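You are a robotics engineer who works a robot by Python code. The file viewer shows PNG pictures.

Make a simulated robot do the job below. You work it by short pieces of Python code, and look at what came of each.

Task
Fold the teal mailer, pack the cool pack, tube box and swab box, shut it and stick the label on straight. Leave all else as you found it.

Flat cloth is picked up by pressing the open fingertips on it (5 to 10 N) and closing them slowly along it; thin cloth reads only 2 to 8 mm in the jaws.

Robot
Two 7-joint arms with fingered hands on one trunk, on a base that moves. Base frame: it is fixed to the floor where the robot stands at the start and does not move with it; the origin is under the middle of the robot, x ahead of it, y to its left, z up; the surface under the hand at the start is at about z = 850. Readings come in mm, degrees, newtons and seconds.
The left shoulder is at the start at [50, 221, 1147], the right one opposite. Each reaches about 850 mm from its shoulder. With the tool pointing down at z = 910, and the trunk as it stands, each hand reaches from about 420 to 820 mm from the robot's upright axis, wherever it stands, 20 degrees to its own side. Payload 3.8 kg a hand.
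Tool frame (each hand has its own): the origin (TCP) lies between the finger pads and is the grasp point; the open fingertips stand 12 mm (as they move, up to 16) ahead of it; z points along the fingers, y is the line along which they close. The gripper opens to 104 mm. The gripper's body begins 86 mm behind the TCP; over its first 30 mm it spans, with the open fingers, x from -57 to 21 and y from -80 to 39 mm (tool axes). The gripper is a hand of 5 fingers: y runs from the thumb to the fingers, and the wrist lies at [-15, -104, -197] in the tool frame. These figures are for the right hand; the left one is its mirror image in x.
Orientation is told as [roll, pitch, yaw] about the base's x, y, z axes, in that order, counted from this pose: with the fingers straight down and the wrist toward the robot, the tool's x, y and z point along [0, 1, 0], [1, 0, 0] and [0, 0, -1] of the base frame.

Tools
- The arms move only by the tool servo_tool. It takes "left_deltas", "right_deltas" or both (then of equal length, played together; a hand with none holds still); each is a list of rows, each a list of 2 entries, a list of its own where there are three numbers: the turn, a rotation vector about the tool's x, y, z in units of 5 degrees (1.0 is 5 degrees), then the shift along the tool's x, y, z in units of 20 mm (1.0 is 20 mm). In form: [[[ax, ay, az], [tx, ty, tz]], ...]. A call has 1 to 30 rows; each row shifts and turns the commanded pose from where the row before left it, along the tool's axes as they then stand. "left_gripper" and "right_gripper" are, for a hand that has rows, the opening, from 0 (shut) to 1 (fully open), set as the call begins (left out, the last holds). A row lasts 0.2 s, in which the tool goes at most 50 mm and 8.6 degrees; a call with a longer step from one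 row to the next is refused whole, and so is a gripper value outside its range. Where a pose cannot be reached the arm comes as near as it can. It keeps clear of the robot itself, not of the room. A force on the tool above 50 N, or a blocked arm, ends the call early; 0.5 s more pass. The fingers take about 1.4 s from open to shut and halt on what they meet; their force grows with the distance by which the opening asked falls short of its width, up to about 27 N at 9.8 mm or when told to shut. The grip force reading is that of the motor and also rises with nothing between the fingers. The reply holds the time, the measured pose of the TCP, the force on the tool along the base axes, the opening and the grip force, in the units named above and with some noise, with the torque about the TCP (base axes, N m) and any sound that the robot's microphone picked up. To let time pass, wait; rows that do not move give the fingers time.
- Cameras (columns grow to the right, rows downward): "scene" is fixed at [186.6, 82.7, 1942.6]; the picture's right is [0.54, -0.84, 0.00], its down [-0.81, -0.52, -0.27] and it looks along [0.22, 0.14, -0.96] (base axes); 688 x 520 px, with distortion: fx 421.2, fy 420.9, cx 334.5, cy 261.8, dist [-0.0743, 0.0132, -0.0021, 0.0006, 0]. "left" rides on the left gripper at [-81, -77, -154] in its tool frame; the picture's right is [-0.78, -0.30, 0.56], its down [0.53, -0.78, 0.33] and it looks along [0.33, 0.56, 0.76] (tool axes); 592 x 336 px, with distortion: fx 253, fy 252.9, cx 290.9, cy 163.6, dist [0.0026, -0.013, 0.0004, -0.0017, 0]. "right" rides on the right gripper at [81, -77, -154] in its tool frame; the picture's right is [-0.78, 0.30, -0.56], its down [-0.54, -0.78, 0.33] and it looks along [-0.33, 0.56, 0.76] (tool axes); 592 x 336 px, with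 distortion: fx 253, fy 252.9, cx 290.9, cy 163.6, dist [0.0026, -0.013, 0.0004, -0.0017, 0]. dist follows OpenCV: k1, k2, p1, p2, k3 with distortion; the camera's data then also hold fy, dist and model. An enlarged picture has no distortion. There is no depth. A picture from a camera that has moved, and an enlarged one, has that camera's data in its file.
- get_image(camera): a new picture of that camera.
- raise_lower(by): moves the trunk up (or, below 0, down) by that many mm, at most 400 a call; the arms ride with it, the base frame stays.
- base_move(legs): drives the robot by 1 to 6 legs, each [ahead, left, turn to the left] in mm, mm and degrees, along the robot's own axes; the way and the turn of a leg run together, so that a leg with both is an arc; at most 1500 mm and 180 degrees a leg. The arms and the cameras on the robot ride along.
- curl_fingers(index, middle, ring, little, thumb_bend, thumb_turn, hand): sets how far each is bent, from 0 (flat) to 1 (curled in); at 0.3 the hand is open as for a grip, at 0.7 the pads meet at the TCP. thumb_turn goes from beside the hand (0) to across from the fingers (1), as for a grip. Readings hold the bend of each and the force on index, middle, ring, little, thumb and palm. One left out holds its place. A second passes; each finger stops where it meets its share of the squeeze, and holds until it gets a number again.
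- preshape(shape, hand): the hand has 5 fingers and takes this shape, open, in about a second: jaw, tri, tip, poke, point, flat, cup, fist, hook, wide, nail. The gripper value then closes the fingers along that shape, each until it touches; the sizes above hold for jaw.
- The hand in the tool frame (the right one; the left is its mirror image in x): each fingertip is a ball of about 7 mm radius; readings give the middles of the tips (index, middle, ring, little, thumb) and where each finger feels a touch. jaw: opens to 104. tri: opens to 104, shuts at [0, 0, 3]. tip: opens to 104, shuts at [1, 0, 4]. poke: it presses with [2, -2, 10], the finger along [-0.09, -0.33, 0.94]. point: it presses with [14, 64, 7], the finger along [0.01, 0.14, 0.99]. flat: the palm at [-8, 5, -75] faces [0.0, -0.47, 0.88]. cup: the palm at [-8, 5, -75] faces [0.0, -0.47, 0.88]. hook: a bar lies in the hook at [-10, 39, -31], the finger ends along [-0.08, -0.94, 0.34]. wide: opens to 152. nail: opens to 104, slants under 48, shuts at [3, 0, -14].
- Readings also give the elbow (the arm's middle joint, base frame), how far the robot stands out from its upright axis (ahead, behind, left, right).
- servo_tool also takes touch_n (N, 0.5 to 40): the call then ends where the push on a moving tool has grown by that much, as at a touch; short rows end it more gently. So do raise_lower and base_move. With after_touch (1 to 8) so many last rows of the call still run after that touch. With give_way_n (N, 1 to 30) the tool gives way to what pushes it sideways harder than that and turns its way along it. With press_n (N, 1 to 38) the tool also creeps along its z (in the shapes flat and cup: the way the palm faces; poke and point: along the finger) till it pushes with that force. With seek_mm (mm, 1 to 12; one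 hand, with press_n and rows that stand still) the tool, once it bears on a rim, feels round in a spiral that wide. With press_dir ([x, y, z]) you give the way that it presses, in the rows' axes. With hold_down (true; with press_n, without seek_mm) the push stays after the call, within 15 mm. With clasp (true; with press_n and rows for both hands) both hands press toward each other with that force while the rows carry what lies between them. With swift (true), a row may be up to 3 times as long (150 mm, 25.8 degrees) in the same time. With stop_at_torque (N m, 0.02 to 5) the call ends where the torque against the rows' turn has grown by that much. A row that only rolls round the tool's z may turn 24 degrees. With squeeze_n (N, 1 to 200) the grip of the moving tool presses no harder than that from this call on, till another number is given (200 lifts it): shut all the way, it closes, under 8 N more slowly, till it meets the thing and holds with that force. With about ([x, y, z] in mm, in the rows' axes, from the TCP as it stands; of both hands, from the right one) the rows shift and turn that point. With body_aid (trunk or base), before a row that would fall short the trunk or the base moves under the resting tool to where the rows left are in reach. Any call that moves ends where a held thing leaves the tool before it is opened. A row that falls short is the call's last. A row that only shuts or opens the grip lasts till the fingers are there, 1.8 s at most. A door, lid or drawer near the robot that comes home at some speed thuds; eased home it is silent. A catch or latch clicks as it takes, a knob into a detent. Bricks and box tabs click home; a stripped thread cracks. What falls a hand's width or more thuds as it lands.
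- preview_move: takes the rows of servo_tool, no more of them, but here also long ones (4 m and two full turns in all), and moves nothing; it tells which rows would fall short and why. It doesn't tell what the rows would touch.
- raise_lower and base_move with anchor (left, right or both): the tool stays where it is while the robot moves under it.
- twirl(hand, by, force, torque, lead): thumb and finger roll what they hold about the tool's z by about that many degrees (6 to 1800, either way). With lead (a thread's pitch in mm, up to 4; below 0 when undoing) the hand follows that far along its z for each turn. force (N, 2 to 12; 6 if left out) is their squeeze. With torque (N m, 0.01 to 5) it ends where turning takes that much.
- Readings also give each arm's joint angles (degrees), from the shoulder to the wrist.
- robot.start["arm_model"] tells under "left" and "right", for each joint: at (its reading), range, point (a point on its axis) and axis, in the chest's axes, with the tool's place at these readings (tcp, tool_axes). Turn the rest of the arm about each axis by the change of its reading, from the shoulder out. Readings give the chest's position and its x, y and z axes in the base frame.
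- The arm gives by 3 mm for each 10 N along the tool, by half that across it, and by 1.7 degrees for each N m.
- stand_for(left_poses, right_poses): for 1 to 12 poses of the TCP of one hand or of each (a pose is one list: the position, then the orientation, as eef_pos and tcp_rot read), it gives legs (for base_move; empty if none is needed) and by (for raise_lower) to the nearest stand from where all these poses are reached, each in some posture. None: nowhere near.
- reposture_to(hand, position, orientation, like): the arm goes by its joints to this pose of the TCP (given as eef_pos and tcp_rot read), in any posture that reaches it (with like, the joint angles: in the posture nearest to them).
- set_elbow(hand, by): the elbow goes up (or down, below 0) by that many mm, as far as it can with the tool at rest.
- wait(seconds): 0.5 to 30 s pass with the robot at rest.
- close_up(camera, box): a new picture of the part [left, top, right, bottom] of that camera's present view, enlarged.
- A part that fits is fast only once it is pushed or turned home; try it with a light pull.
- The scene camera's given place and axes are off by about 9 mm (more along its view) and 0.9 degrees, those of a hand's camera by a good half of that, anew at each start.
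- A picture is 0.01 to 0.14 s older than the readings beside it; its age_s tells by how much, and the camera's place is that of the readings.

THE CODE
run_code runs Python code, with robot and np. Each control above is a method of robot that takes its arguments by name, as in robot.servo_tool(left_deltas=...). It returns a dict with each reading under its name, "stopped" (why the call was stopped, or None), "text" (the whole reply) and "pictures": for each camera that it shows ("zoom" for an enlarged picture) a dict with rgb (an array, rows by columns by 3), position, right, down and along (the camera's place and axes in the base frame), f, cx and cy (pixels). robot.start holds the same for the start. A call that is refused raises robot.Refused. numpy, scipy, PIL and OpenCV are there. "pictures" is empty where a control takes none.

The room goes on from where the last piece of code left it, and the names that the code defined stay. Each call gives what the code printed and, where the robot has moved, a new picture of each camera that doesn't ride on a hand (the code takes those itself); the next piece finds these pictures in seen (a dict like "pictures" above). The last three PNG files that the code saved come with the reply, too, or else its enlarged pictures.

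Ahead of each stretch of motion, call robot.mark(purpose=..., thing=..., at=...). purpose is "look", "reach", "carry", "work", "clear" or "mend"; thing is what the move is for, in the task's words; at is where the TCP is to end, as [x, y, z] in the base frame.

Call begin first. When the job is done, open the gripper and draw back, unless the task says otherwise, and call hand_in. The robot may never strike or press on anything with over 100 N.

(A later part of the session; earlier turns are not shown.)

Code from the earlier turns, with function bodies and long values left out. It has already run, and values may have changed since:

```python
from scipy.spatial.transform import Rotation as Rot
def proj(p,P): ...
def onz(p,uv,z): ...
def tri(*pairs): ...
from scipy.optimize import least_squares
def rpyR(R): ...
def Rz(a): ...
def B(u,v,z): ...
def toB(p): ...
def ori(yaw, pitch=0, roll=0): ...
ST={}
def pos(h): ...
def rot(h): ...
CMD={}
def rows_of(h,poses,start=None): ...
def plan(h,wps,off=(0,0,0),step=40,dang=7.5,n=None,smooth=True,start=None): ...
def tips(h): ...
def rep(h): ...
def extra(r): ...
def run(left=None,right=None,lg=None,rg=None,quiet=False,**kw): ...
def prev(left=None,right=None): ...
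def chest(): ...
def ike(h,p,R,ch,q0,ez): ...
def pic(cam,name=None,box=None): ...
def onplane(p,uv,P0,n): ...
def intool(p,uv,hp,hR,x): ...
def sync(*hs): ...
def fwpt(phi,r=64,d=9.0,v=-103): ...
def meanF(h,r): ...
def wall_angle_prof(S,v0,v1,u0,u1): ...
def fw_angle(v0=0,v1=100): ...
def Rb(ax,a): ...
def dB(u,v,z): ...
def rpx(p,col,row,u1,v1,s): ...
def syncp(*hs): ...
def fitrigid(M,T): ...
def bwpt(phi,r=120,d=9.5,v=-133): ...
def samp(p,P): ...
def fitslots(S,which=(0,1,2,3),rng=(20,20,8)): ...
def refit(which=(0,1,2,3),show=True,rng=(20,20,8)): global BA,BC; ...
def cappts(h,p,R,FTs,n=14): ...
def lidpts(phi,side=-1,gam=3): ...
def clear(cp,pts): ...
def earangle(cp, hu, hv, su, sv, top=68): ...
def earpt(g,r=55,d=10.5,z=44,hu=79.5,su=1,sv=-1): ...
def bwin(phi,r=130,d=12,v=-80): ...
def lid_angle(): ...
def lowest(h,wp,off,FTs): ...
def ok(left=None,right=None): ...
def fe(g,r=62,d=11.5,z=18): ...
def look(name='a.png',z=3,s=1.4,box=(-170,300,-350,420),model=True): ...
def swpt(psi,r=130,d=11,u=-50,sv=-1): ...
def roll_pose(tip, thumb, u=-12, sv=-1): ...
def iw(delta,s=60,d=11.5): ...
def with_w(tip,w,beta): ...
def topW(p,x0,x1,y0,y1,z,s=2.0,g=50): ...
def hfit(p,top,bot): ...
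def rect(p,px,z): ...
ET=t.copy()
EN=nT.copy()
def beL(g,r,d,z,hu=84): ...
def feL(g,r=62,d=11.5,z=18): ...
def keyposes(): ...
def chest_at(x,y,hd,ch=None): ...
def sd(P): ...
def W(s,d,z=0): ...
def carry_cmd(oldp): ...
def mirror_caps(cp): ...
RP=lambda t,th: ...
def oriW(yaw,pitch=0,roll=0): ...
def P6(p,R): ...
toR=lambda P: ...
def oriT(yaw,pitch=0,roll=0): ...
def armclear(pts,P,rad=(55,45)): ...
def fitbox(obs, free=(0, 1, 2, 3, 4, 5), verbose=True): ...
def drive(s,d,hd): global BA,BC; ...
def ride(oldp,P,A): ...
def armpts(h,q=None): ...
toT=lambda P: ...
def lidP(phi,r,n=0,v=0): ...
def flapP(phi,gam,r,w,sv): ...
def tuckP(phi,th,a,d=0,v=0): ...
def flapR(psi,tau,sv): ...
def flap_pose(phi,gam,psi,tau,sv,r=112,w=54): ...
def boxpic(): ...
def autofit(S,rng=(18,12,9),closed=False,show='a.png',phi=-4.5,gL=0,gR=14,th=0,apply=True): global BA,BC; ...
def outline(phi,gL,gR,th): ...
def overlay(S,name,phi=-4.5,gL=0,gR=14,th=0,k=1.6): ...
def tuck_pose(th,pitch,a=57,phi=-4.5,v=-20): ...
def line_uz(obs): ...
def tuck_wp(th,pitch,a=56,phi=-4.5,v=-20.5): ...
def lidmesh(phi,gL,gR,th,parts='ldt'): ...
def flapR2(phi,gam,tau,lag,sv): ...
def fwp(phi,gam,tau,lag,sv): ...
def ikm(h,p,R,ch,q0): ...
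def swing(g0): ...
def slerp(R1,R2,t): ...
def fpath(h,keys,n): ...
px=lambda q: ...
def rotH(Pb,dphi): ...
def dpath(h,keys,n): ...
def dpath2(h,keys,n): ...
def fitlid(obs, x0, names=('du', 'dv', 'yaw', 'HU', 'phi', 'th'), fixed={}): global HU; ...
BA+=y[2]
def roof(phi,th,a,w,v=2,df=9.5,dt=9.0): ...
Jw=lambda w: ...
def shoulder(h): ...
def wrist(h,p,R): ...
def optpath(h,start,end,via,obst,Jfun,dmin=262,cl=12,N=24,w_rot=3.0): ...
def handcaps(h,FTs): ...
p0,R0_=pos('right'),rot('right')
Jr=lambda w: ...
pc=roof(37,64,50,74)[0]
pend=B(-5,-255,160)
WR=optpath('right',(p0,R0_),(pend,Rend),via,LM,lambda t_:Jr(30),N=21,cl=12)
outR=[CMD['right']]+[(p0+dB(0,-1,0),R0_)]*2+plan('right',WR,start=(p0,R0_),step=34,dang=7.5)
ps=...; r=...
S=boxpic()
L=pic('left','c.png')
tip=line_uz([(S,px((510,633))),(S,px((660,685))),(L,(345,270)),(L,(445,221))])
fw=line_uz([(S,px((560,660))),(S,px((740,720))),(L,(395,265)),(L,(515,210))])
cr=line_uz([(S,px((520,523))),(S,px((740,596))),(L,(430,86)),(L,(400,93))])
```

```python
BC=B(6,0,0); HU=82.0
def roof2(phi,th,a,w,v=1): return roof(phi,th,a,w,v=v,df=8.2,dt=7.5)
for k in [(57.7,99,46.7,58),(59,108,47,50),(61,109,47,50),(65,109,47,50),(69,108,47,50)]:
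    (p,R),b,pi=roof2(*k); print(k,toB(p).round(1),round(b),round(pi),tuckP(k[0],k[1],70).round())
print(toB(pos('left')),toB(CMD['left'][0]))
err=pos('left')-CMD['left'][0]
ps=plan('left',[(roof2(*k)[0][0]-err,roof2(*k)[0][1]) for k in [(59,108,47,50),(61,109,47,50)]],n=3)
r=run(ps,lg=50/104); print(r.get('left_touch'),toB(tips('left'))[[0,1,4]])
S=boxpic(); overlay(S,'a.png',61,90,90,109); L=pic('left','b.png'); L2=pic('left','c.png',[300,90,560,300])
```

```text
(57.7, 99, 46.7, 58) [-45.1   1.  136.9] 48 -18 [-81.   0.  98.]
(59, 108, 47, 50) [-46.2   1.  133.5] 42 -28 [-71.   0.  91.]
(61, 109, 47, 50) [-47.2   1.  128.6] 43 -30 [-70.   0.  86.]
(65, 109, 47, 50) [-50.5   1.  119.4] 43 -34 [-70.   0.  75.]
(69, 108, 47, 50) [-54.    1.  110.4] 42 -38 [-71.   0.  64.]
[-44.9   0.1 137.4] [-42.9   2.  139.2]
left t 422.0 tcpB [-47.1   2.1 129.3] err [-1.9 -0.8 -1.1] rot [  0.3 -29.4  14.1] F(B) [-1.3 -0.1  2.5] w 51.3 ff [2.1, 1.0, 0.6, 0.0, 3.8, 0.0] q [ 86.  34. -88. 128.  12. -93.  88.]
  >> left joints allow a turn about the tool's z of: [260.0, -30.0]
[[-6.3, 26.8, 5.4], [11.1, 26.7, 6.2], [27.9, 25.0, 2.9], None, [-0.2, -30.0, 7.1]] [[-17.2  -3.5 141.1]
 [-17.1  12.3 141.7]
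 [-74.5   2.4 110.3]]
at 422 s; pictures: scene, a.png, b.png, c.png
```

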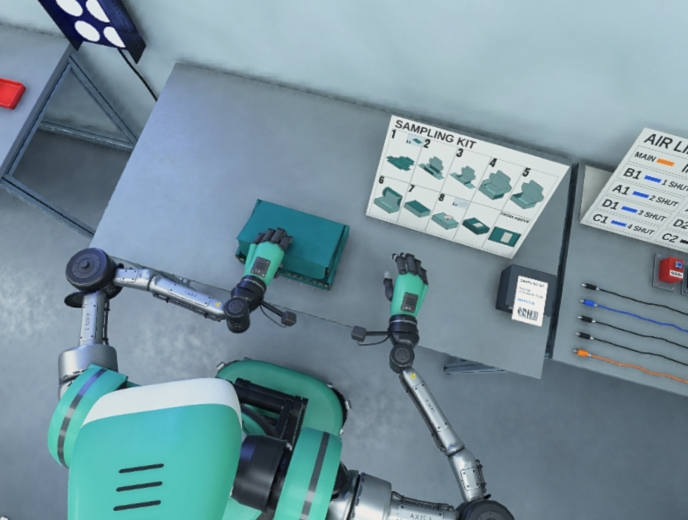

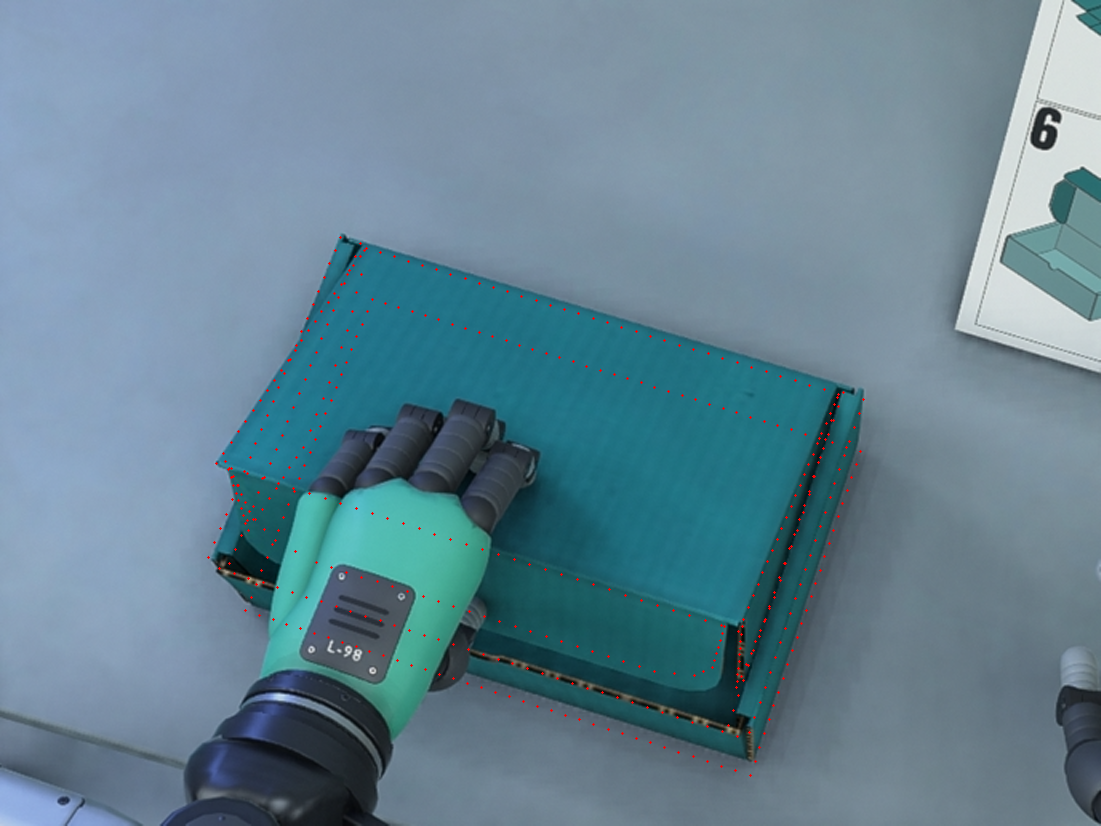

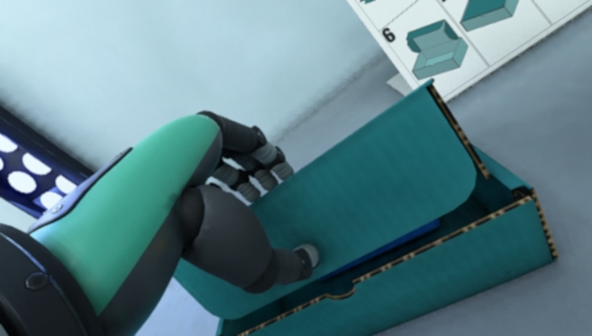

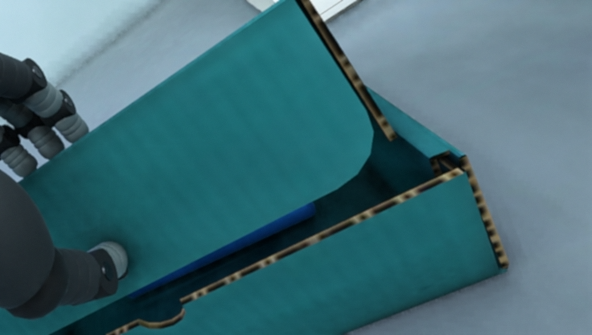

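```python
ps=plan('left',[(roof2(*k)[0][0]-err,roof2(*k)[0][1]) for k in [(65,109,47,50),(69.5,108,47,50)]],n=4)
r=run(ps); print(r.get('left_touch'),toB(tips('left'))[[0,1,4]])
S=boxpic(); overlay(S,'a.png',69,90,90,107); L=pic('left','b.png'); Z=pic('right','c.png')
```

```text
left t 423.3 tcpB [-53.    2.8 110.6] err [-0.7 -0.1 -0.4] rot [  0.5 -38.1  14. ] F(B) [ 0.4 -0.4  3.1] w 49.8 ff [2.2, 1.4, 0.9, 0.1, 2.8, 0.1] q [ 83.  34. -96. 130.  -3. -94.  93.]
  >> left joints allow a turn about the tool's z of: [90.0, -30.0]
[[-5.6, 27.6, 6.7], [10.7, 27.8, 5.8], [28.5, 25.3, 3.0], None, [0.0, -28.9, 6.9]] [[-25.3  -2.8 126.8]
 [-25.3  13.1 127.4]
 [-77.2   3.1  87.7]]
at 423 s; pictures: scene, a.png, b.png, c.png
```

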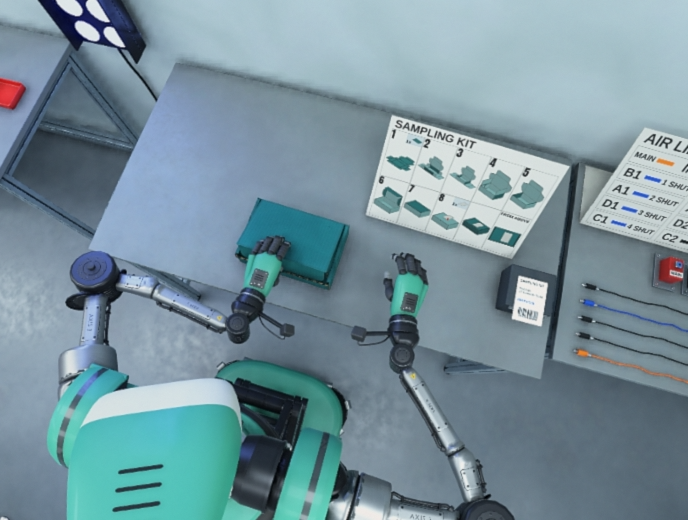

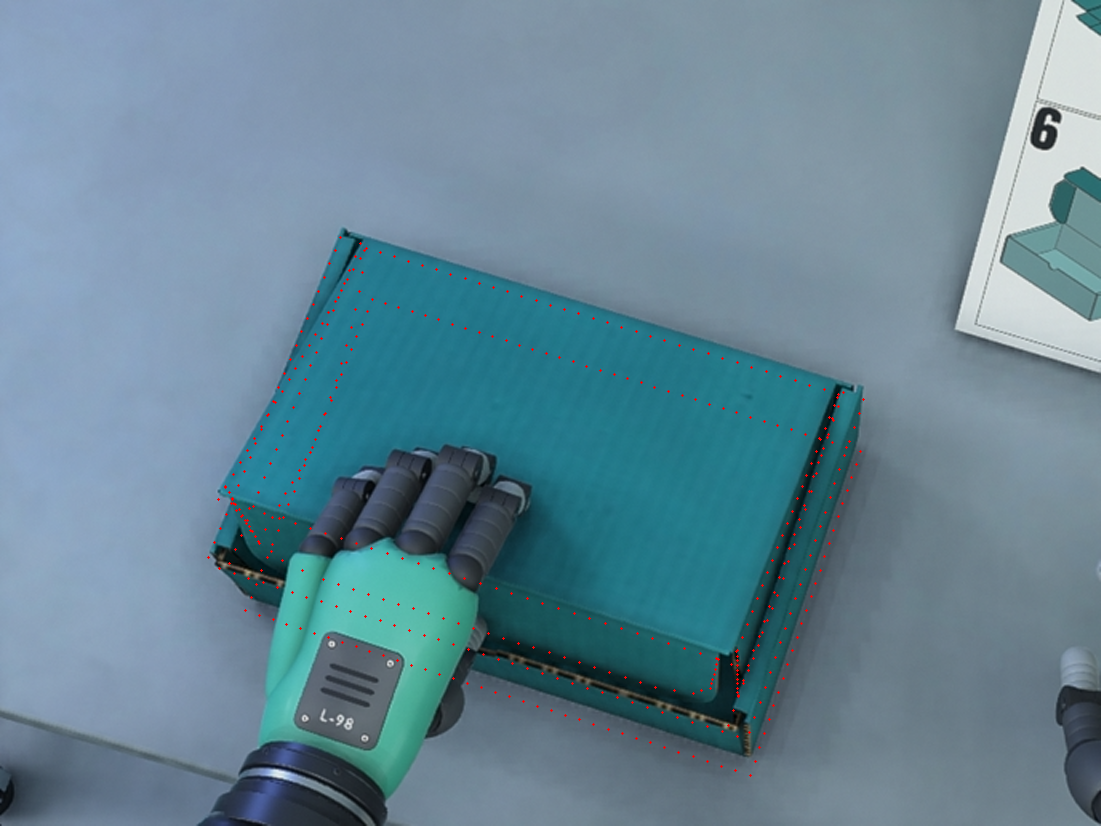

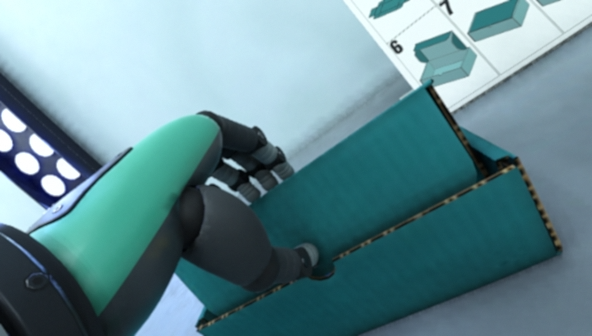

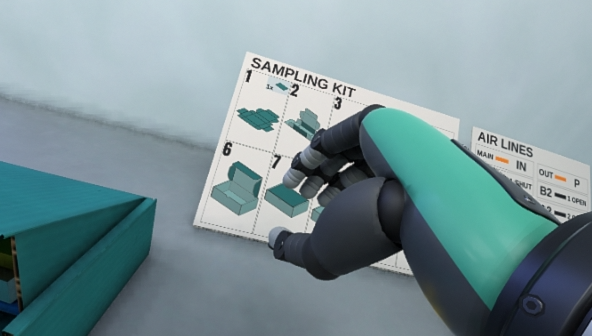

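```python
TF=np.array(ST['left_fingertips'][1]); f0=toB(CMD['left'][0]+CMD['left'][1]@TF); df=f0-lidP(69.5,119,-8.5,f0[1]); print(f0,df)
wl=[(B(*(lidP(f,119,-8.5,f0[1])+df*k_)),ori(0,p_)) for f,p_,k_ in ((70,-24,1),(73,-12,1),(79,-3,.7),(85,2,.4),(88,4,0))]
Lp=plan('left',wl,off=TF,step=9,dang=6); syncp('right')
Rp=plan('right',[(W(420,100,130),oriT(0,-55,8)),(W(594,58,100),oriT(1,-65))],n=len(Lp)); print(len(Lp),[toB(p+R@np.array(ST['left_fingertips'][4])).round().tolist() for p,R in Lp])
if ok(Lp,Rp):
    r=run(Lp,Rp,rg=40/104); print(r.get('left_touch'),toB(tips('left'))[[0,1,4]],toB(np.array(r['right_elbow'])))
    S=boxpic(); overlay(S,'a.png',88,90,90,88); L=pic('left','b.png'); Z=pic('right','c.png')
```

```text
[-24.8  13.5 127.8] [1.7 0.  1.2]
9 [[-80.0, 3.0, 93.0], [-83.0, 3.0, 98.0], [-86.0, 3.0, 102.0], [-89.0, 3.0, 105.0], [-92.0, 3.0, 108.0], [-96.0, 3.0, 107.0], [-98.0, 3.0, 104.0], [-100.0, 3.0, 100.0], [-102.0, 3.0, 95.0]]
9 rows: ['every row is in reach']
left t 424.8 tcpB [-53.9   2.9 110.8] err [0. 0. 0.] rot [  0.3 -38.2  14.3] F(B) [-0.3  0.2 -0.6] w 48.7 ff [0.1, 0.0, 0.0, 0.0, 0.0, 0.0] q [ 84.  34. -96. 130.  -3. -94.  94.]
right t 424.8 tcpB [ -11.7 -256.7  160. ] err [0. 0. 0.] rot [ 28.  -37.8   4.4] F(B) [0.2 0.3 0.2] w 30.2 ff [0.0, 0.1, 0.1, 0.1, 0.0, 0.1] q [ 61.  94. -67. 135.  -6. -33. 116.]
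STOPPED stopped in row 1 (left hand): the held thing left the tool; the commanded pose is now the measured one
  >> left joints allow a turn about the tool's z of: [90.0, -30.0]
  >> right joints allow a turn about the tool's z of: [120.0, -20.0]
  >> stopped in row 1 (left hand): the held thing left the tool; the commanded pose is now the measured one
None [[-26.1  -2.7 127. ]
 [-26.2  13.2 127.6]
 [-78.    3.   88.5]] [-458.9 -534.5  297.6]
at 425 s; pictures: scene, a.png, b.png, c.png
```

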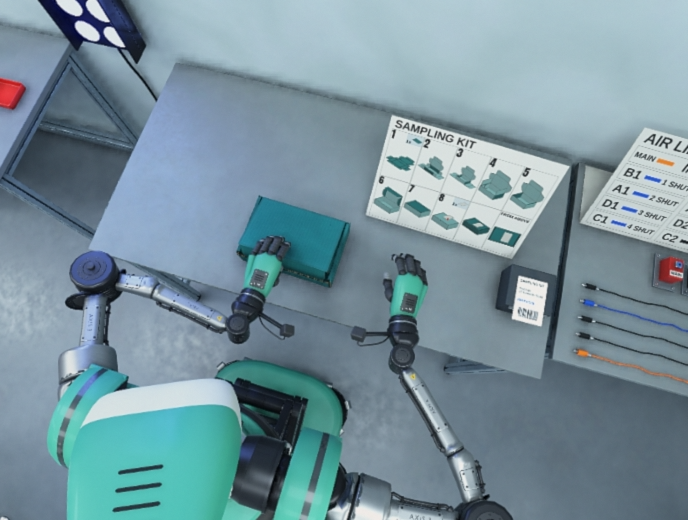

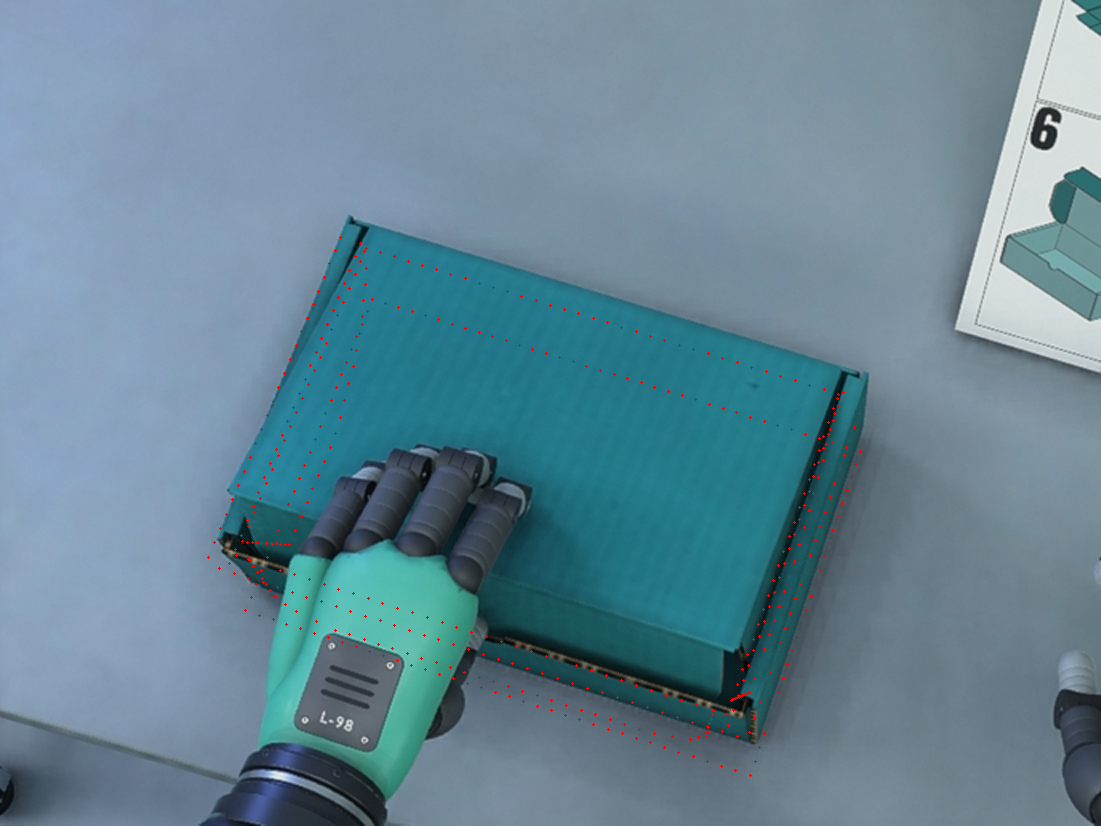

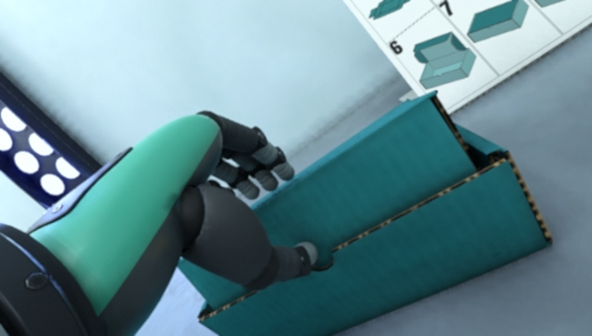

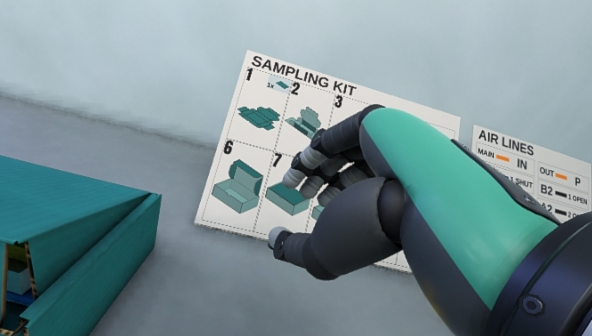

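```python
obs=[(S,lambda f,t:(-82.5,123,76),px((224,550))),(S,lambda f,t:(-82.5,-123,76),px((750,715))),(S,lambda f,t:lidP(f,0,0,122),px((351,219))),(S,lambda f,t:lidP(f,0,0,-122),px((860,373))),
     (S,lambda f,t:lidP(f,161,0,116),px((229,491))),(S,lambda f,t:lidP(f,161,0,-116),px((745,649)))]
y=fitlid(obs,[8,0,0,82,70,100],fixed={'th'})
BC=B(y[0],y[1],0); BA+=y[2]; HU=y[3]
sync('left','right')
f0=toB(pos('left')+rot('left')@TF); print(f0,lidP(y[4],122,-8.5))
wl=[(B(*lidP(f,122,-8.5,11)),ori(0,p_)) for f,p_ in ((70,-25),(73,-12),(79,-3),(85,2),(88,4))]
Lp=plan('left',wl,off=TF,step=9,dang=6)
Rp=plan('right',[(W(420,100,130),oriT(0,-55,8)),(W(594,58,100),oriT(1,-65))],n=len(Lp)); print(len(Lp),[toB(p+R@np.array(ST['left_fingertips'][4])).round().tolist() for p,R in Lp])
if ok(Lp,Rp):
    robot.mark(purpose='work',thing='lid, pushed shut',at=[float(x) for x in Lp[-1][0]])
    r=run(Lp,Rp,lg=50/104,rg=40/104); print(r.get('left_touch'),toB(tips('left'))[[0,1,4]],toB(np.array(r['right_elbow'])))
    S=boxpic(); overlay(S,'a.png',88,90,90,88); L=pic('left','b.png'); Z=pic('right','c.png')
```

```text
{'du': np.float64(7.7), 'dv': np.float64(0.3), 'yaw': np.float64(0.8), 'HU': np.float64(86.4), 'phi': np.float64(72.4), 'th': np.float64(100.0)} [ 1.4  1.2 -1.5 -1.1  3.6  2.1 -1.7 -1.5  0.1  0.2 -2.1 -0.6]
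[-33.6  13.4 127.6] [-27.3   0.  122.1]
9 [[-86.0, 2.0, 93.0], [-85.0, 1.0, 98.0], [-86.0, 0.0, 102.0], [-89.0, 0.0, 105.0], [-92.0, 0.0, 108.0], [-95.0, 0.0, 107.0], [-97.0, 0.0, 105.0], [-99.0, 0.0, 101.0], [-100.0, 0.0, 96.0]]
9 rows: ['every row is in reach']
left t 428.9 tcpB [-67.7   0.5  96.6] err [-0.7  0.1  0.7] rot [-0.2  4.1 15.6] F(B) [ 0.2 -1.4  1.7] w 49.8 ff [1.9, 0.1, 0.1, 0.0, 0.1, 0.0] q [ 85.  29. -76. 112.  50. -94.  75.]
right t 428.9 tcpB [ -94.4 -616.6   99.2] err [-2.4  0.  -0.8] rot [  0.5 -64.7  17.6] F(B) [ 0.1 -0.   0.2] w 38.9 ff [0.0, 0.0, 0.0, 0.0, 0.0, 0.0] q [ 151.  135. -136.   88.   -7.   36.   66.]
  >> left joints allow a turn about the tool's z of: [210.0, -120.0]
  >> right joints allow a turn about the tool's z of: [200.0, -260.0]
[[-10.3, 35.7, 12.6], None, None, None, None] [[ -35.1   -5.7   90.4]
 [ -36.    11.    90.4]
 [-100.6    0.4   96.4]] [-586.2 -460.1  130.7]
at 429 s; pictures: scene, a.png, b.png, c.png
```

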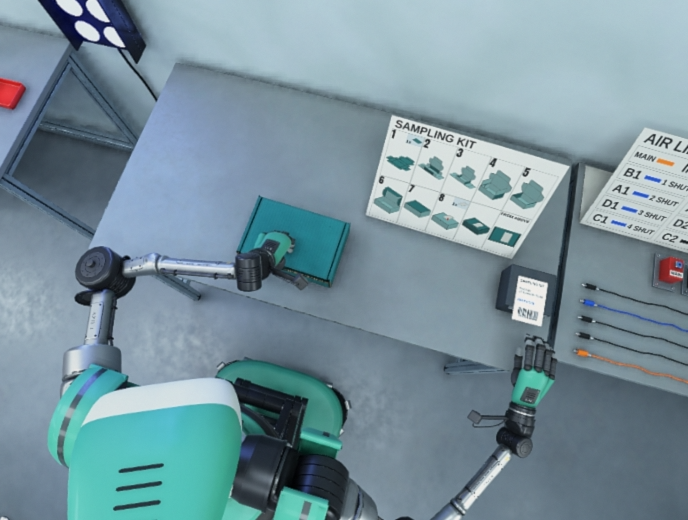

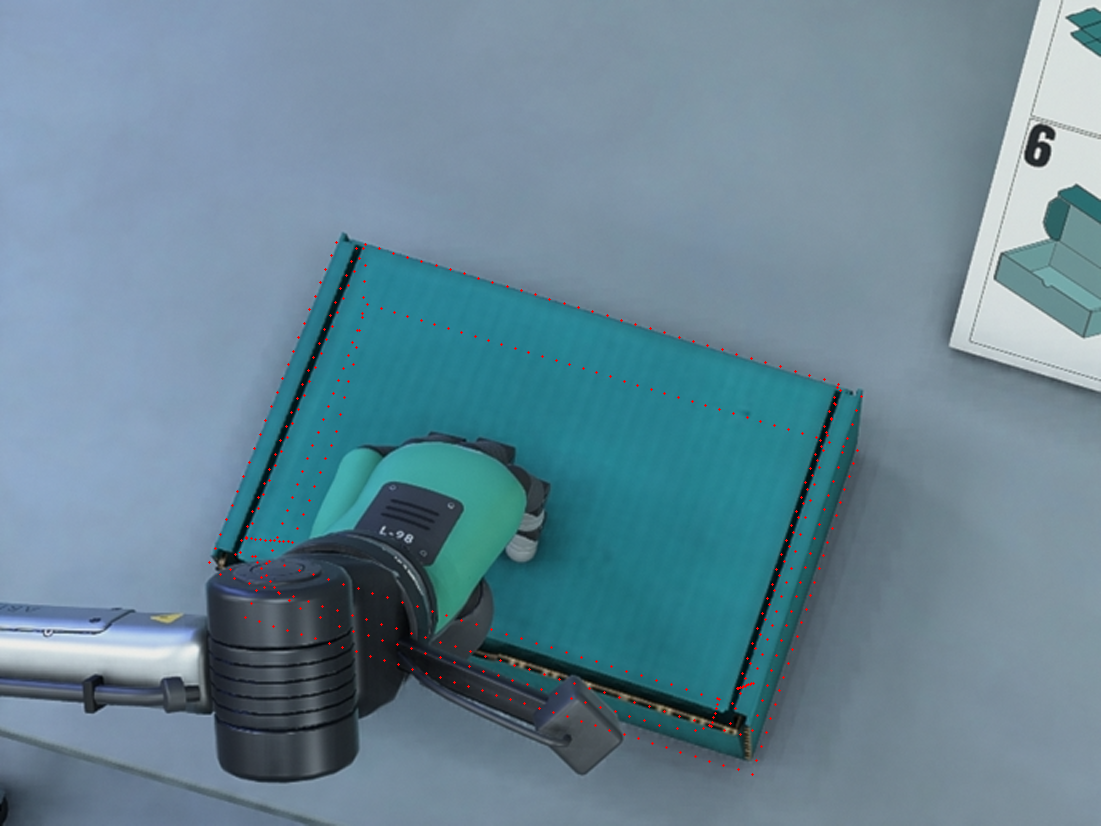

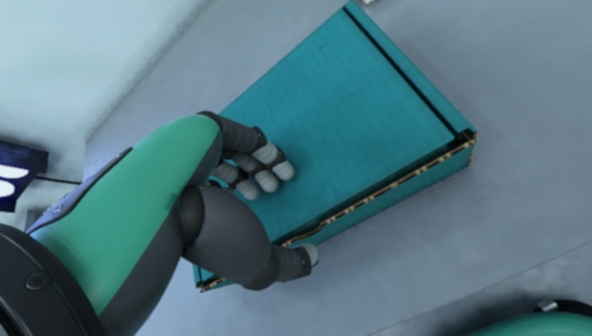

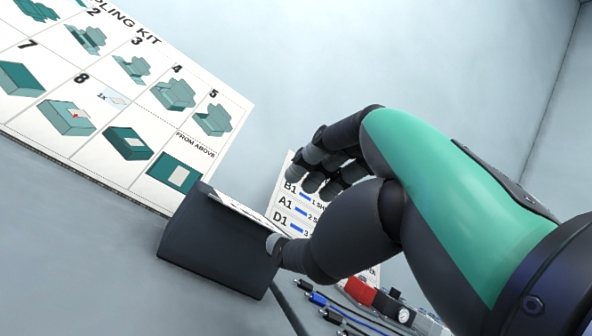

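```python
syncp('left'); p,R=CMD['left']
r=run([(p-[0,0,dz],R) for dz in (3,6,9,12)],touch_n=5); print(r.get('left_touch'),toB(tips('left'))[[0,1,4]])
S=boxpic(); overlay(S,'a.png',90,90,90,88); L=pic('left','b.png',[180,0,520,300]); Zl=pic('right','c.png',[140,160,330,310])
```

```text
left t 430.2 tcpB [-66.7   0.7  90.6] err [0.1 0.  0.8] rot [-0.2  4.  15.6] F(B) [0.7 0.3 2.5] w 49.1 ff [1.8, 0.2, 0.1, 0.0, 0.0, 0.1] q [ 84.  29. -76. 112.  49. -94.  76.]
STOPPED stopped in row 4 (left hand): the force on the tool changed by as much as was asked; the commanded pose now lies on the row's line, as far along as the tool got
  >> left joints allow a turn about the tool's z of: [210.0, -120.0]
  >> stopped in row 4 (left hand): the force on the tool changed by as much as was asked; the commanded pose now lies on the row's line, as far along as the tool got
[[-9.9, 32.8, 11.7], None, None, None, None] [[-35.9  -5.   84.3]
 [-34.9  11.3  84.4]
 [-99.6   0.6  90.3]]
at 430 s; pictures: scene, a.png, b.png, c.png
```

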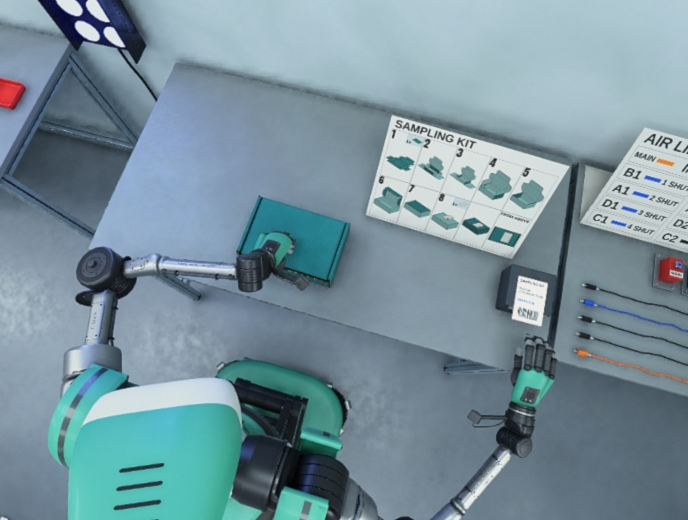

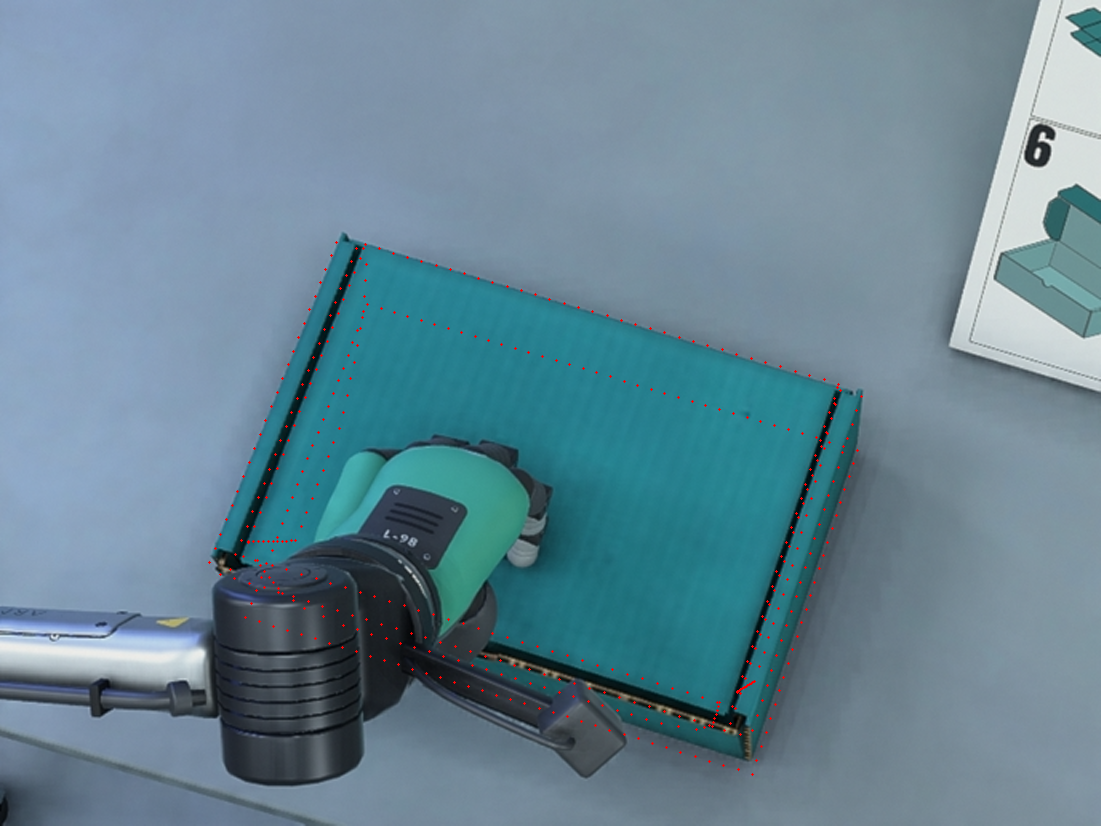

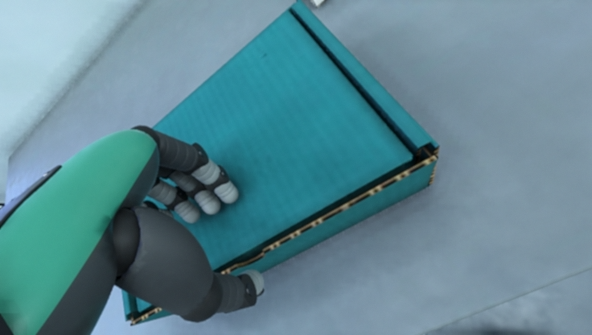

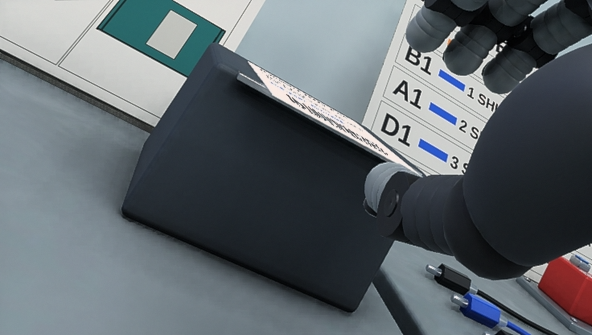

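```python
Zl=pic('right','a.png',[195,172,295,242]); Z3=pic('scene','b.png',[475,255,575,335]); print(sd(np.array(Zl['position'])),Zl['position'][2]-850)
```

```text
[ 520.4 -114.6] 97.8574463010724
at 430 s; pictures: a.png, b.png
```

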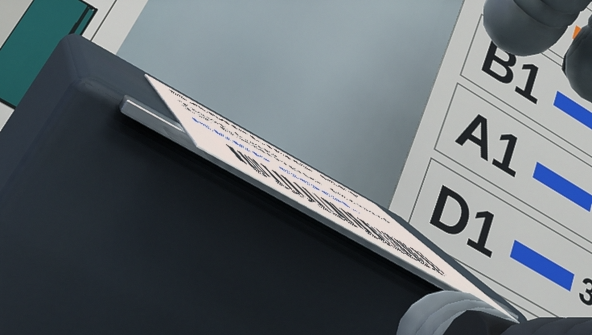

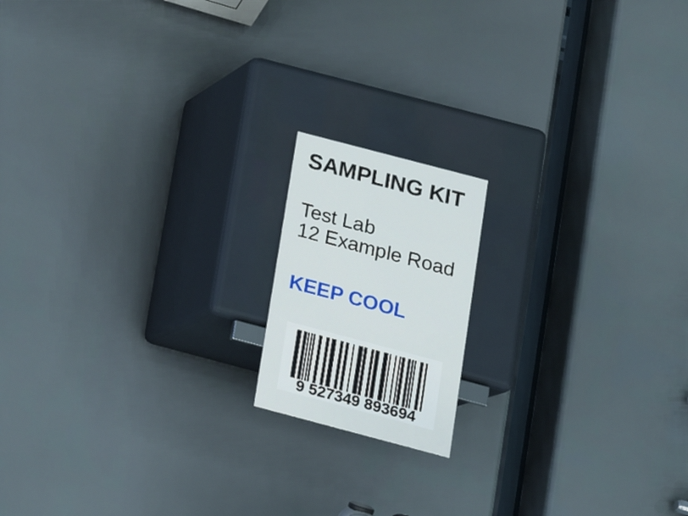

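```python
LBc=[]
for nm,a,b in [('far L',(297,131),(144,74)),('far R',(488,180),(385,211)),('near R',(450,458),(519,320)),('near L',(254,406),(195,147)),('bar near L',(232,338),(121,107))]:
    X,e=tri((Z3,a),(Zl,b)); print(nm,sd(X),round(X[2]-850,1),np.round(e,1)); LBc.append(X)
LBc=np.array(LBc); zl=LBc[:4,2].mean(); LB=rect(Z3,[(297,131),(488,180),(450,458),(254,406)],zl); print(sd(LB))
```

```text
far L [561.3 229.8] 77.1 [0.5 0.5]
far R [640.  230.6] 76.4 [2.5 2.5]
near R [638.9 116.1] 78.1 [0.5 0.5]
near L [562.9 115.6] 77.0 [0.3 0.3]
bar near L [550.7 140.3] 74.7 [0. 0.]
[[647.0, -174.0], [670.0, -246.0], [562.0, -281.0], [538.0, -209.0]] c [ 604.3 -227.6  927.2] len 76.3 wid 114.3 yaw of short 17.799999999999997 18.0
[[560.7 229.8]
 [637.1 230.8]
 [638.8 116.5]
 [562.5 115.6]]
at 430 s; pictures: none, as the robot has not moved
```

```python
Rl=oriT(0.85,-78); OFL=np.array([0,-2,3.5]); gl=W(597.5,127,77)
syncp('right')
ps=plan('right',[(W(596.5,92,82),oriT(0.85,-75),24),(W(597.3,112,77.5),Rl,14),(gl,Rl,10)],off=OFL)
print([(nm,sd(B(*P_[-1])).tolist(),round(P_[-1][2])) for nm,P_,r_ in cappts('right',*ps[-1],Jr(30)) if nm in('cam','wrist','thB','th')])
if ok(right=ps):
    robot.mark(purpose='reach',thing='label',at=[float(x) for x in ps[-1][0]])
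    r=run(right=ps,rg=28/104); print(r.get('right_touch'),sd(tips('right')).tolist(),(tips('right')[:,2]-850).round(1),sd(pos('right')+rot('right')@OFL),(pos('right')+rot('right')@OFL)[2]-850)
    Z=pic('right','a.png'); Z3b=pic('scene','b.png',[475,255,575,335])
```

```text
[('thB', [595.2, 79.7], 54), ('th', [597.6, 122.3], 57), ('wrist', [615.7, -90.1], 19), ('cam', [512.3, -61.9], 29)]
5 rows: ['every row is in reach']
right t 434.8 tcpB [ -25.8 -617.6   82.7] err [0.1 0.9 3. ] rot [  1.7 -77.8  16.3] F(B) [-0.4 -0.2  0.5] w 29.4 ff [0.0, 0.0, 0.0, 0.0, 0.0, 0.0] q [ 48.  84. -87.  68.  84.  74.  18.]
  >> right joints allow a turn about the tool's z of: [100.0, -230.0]
None [[590.6, 132.2], [608.3, 132.0], [624.3, 130.1], [639.8, 117.6], [597.2, 121.8]] [102.4 103.  104.  108.2  61.8] [596.6 127.1] 80.00585696748135
at 435 s; pictures: scene, a.png, b.png
```

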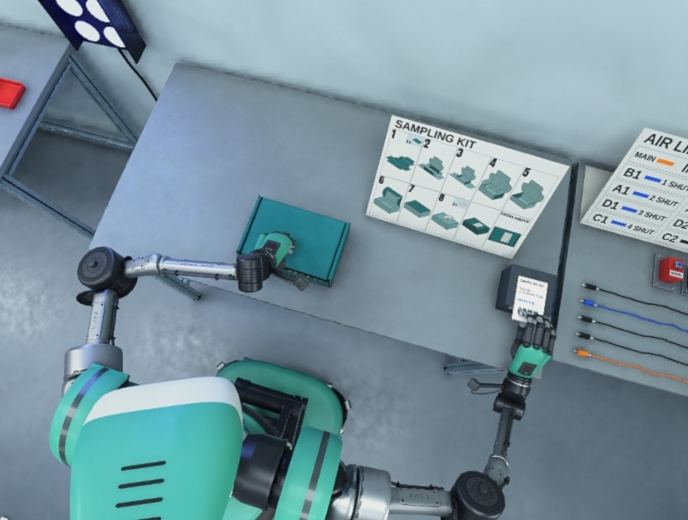

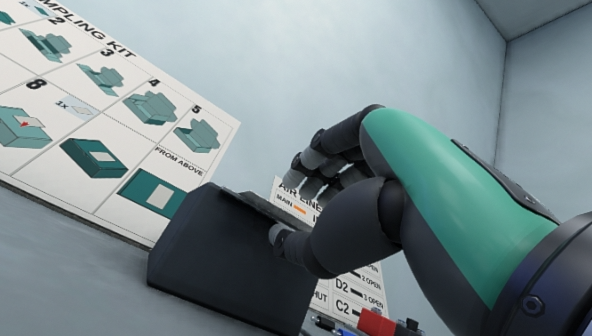

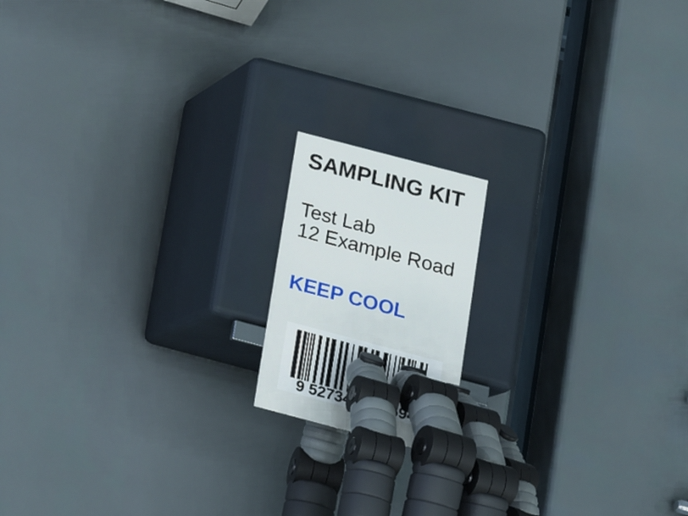

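```python
p,R=CMD['right']; p=p+[0,0,-3]
r=run(right=[(p,R)],quiet=True)
r=run(right=[(p,R)],rg=0.0,squeeze_n=9); print(r.get('right_touch'),r['right_fingertips'],r['right_gripper_force'],sd(pos('right')+rot('right')@OFL),(pos('right')+rot('right')@OFL)[2]-850)
Z=pic('right','a.png',[140,130,380,300]); Z3b=pic('scene','b.png',[475,255,575,335])
```

```text
right t 437.6 tcpB [ -26.5 -617.2   79.8] err [-0.5  1.3  3.1] rot [  1.3 -77.9  16.7] F(B) [ 0.2 -0.5  1.2] w 1.1 ff [4.3, 0.6, 2.6, 0.0, 6.3, 0.1] q [ 48.  84. -87.  67.  84.  74.  18.]
  >> right joints allow a turn about the tool's z of: [100.0, -230.0]
[[5.3, -0.3, 5.3], [-11.1, -1.0, 3.5], [-27.9, -2.8, 2.1], None, [-0.2, -1.3, 0.4]] [[5.6, 4.5, 4.1], [-10.3, 4.8, 2.8], [-27.7, 1.8, 0.3], [-42.8, 3.1, -11.8], [-0.3, -6.6, 2.3]] 9.3 [596.2 126.5] 77.1109573948429
at 438 s; pictures: scene, a.png, b.png
```

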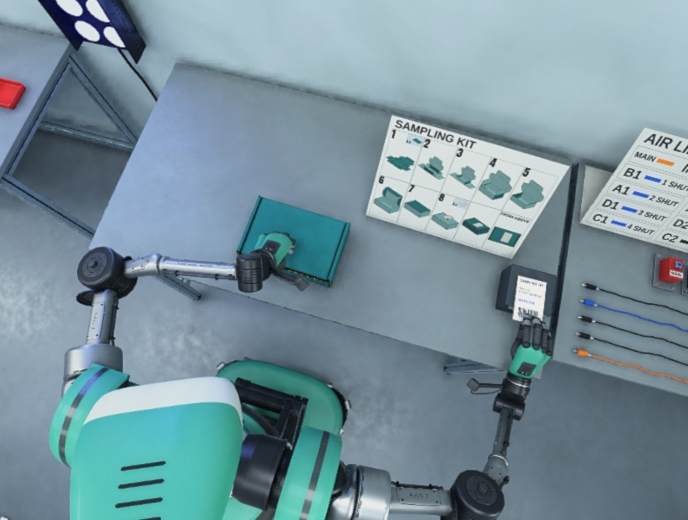

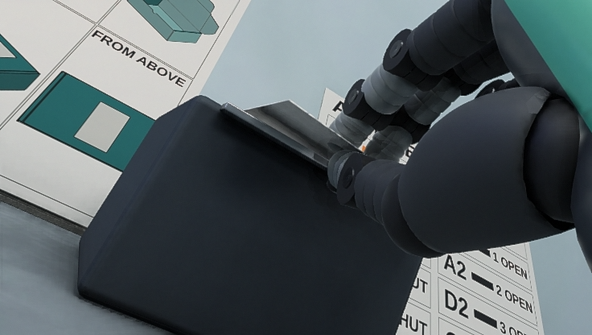

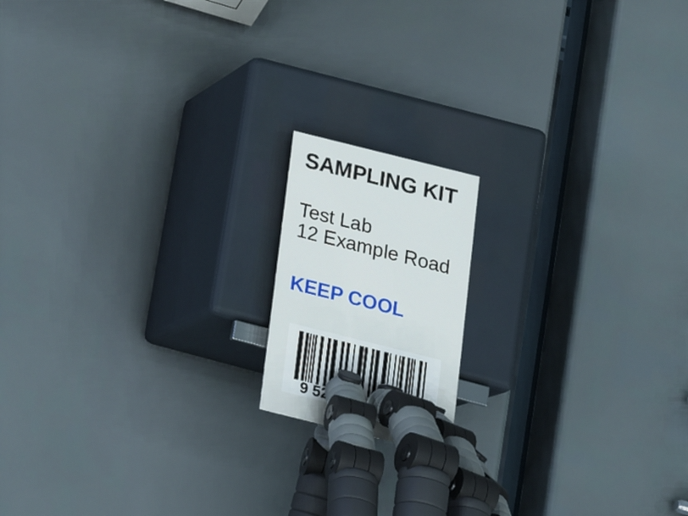

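```python
p,R=CMD['right']
robot.mark(purpose='carry',thing='label',at=[float(x) for x in B(-45,0,116)])
ps=plan('right',[(p+np.r_[-EN*5,7],R,8),(p+np.r_[-EN*14,30],R,16),(p+np.r_[-EN*18-ET*30,62],R,26)])
if ok(right=ps):
    r=run(right=ps); print(r.get('right_touch'),r['right_fingertips'])
    Z=pic('right','a.png',[100,100,400,300]); Z3b=pic('scene','b.png',[465,245,585,345])
```

```text
5 rows: ['every row is in reach']
right t 439.1 tcpB [ -42.6 -588.2  143. ] err [2.1 0.7 4.3] rot [  1.4 -77.8  16.4] F(B) [0.1 0.1 0.3] w 0.0 ff [5.0, 1.0, 0.9, 0.0, 6.7, 0.0] q [ 49.  98. -84.  87.  86.  69.  12.]
  >> right joints allow a turn about the tool's z of: [90.0, -200.0]
[[5.9, -0.1, 4.1], [-9.3, -2.4, 2.1], [-26.8, -5.6, -1.1], None, [-1.2, -2.3, 3.2]] [[4.7, 3.6, 3.8], [-9.4, 2.8, 2.6], [-27.8, 0.6, 0.1], [-42.6, 1.8, -11.7], [-0.3, -6.6, 2.3]]
at 439 s; pictures: scene, a.png, b.png
```

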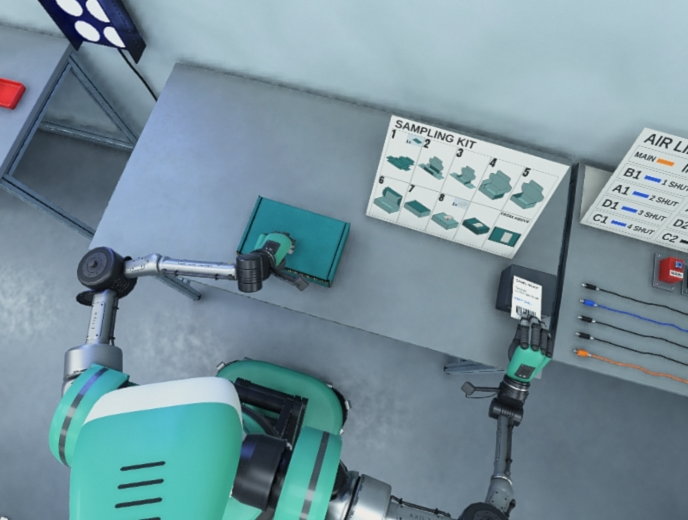

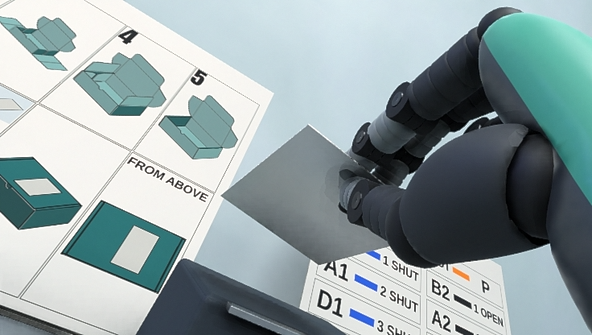

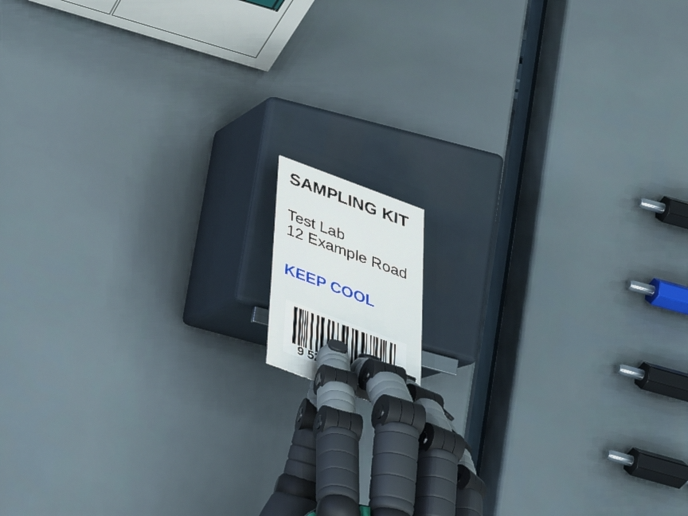

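```python
LW,LL=76.2,114.3
LC={'fL':np.array([LL/2,LW/2,0]),'fR':np.array([LL/2,-LW/2,0]),'nR':np.array([-LL/2,-LW/2,0]),'nL':np.array([-LL/2,LW/2,0])}
def fitlabel(obs,c0_,R0_):
    def f(x):
        Rm=Rot.from_rotvec(np.radians(x[3:])).as_matrix()@R0_; out=[]
        for p,k,q in obs:
            P=c0_+x[:3]+Rm@LC[k]; out.append((proj(p,P)-np.array(q))/p['f']*np.linalg.norm(P-p['position']))
        return np.concatenate(out)
    s=least_squares(f,np.zeros(6)); print('res',f(s.x).round(1)); return c0_+s.x[:3],Rot.from_rotvec(np.radians(s.x[3:])).as_matrix()@R0_
cL,RL=fitlabel([(Z3b,'fL',(279,155)),(Z3b,'fR',(425,209)),(Z3b,'nL',(266,364)),(Z,'nL',(308,125)),(Z,'fL',(221,195)),(Z,'fR',(319,265))],pos('right')+np.r_[EN*45,-15],Rz(18))
Rm,pm=rot('right'),pos('right'); cT=Rm.T@(cL-pm); RT=Rm.T@RL
print('label in base: ypr',Rot.from_matrix(RL).as_euler('ZYX',degrees=True),'centre tool',cT,'axes in tool',RT.T.round(2))
for k in LC: print(k,(cT+RT@LC[k]).round(1),round((cL+RL@LC[k])[2]-850))
print('thumb tip in label frame',RT.T@(np.array(ST['right_fingertips'][4])-cT),'index',RT.T@(np.array(ST['right_fingertips'][0])-cT))
```

```text
res [-0.6 -0.2 -1.2 -0.  -0.4 -0.8  0.8  0.6  1.1  0.5  0.7 -0.5]
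label in base: ypr [16.5 16.5  8.1] centre tool [-4.4 -3.8 48.9] axes in tool [[-0.  -0.1  1. ]
 [ 1.   0.1  0. ]
 [-0.1  1.   0.1]]
fL [ 32.   -2.7 107.1] 118
fR [-43.4 -13.4 104.6] 108
nR [-40.8  -4.8  -9.3] 140
nL [34.6  5.9 -6.8] 150
thumb tip in label frame [-46.3   2.1  -6.7] index [-45.7   8.6   2.7]
at 439 s; pictures: none, as the robot has not moved
```

```python
def label_pose(far_u,v,zfar,slope,yaw=0,roll=0):
    RLd=Rz(BA+yaw)@Rot.from_euler('y',slope,degrees=True).as_matrix()@Rot.from_euler('x',roll,degrees=True).as_matrix()
    c_=B(far_u,v,zfar)-RLd@np.array([LL/2,0,0]); R=RLd@RT.T; return (c_-R@cT,R)
pp=label_pose(60,0,77.5,22); ph=label_pose(58,0,100,22)
JRn=np.array(ST['right_fingertips']); cp=cappts('right',*pp,JRn); print(toB(pp[0]),rpyR(pp[1])-[0,0,BA],[(nm,round(float((P_[:,2]-r_).min()))) for nm,P_,r_ in cp])
syncp('left','right'); pl,Rl_=CMD['left']; TIj=np.array(ST['left_fingertips'][0])
Rpin=ori(-85,4); pinP=lambda z,u=47,v=3:(B(u,v,z)-Rpin@TIj,Rpin)
Rp=plan('right',[(W(430,112,150),slerp(CMD['right'][1],ph[1],0.3)),(ph[0]+dB(0,-200,14),slerp(CMD['right'][1],ph[1],0.75)),(ph[0]+dB(0,-30,3),ph[1]),(ph[0],ph[1],25)],step=42)
Lp=plan('left',[(pl+[0,0,10],Rl_,10),(pl+dB(6,4,34),ori(-6,4),24),(B(5,52,140),ori(-50,4)),pinP(135,50,14)],step=30,dang=7.5); print(len(Lp),len(Rp))
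n=max(len(Lp),len(Rp)); Lq=Lp+[Lp[-1]]*(n-len(Lp)); Rq=Rp+[Rp[-1]]*(n-len(Rp))
print([round(min(np.linalg.norm(a[1][:,None]-b[1][None],axis=2).min()-a[2].max()-b[2].max() for a in cappts('left',*l_,Jw(50)) for b in cappts('right',*r_,JRn))) for l_,r_ in zip(Lq,Rq)])
ok(Lp,Rp); ok(Lp+[Lp[-1]]*(n-len(Lp))+[pinP(86)],Rq+[pp])
```

```text
[-38.7   3.3 116.9] [-21.9 -70.7  25.1] [('idxP', 145), ('idx', 111), ('midP', 147), ('mid', 112), ('ringP', 149), ('ring', 113), ('litP', 155), ('lit', 120), ('thB', 89), ('th', 92), ('palmI', 90), ('palmL', 95), ('wrist', 33), ('cam', 47)]
13 15
[375, 356, 337, 320, 305, 291, 278, 255, 216, 178, 142, 110, 87, 72, 69]
15 rows: ['every row is in reach']
16 rows: ['every row is in reach']
at 439 s; pictures: scene
```

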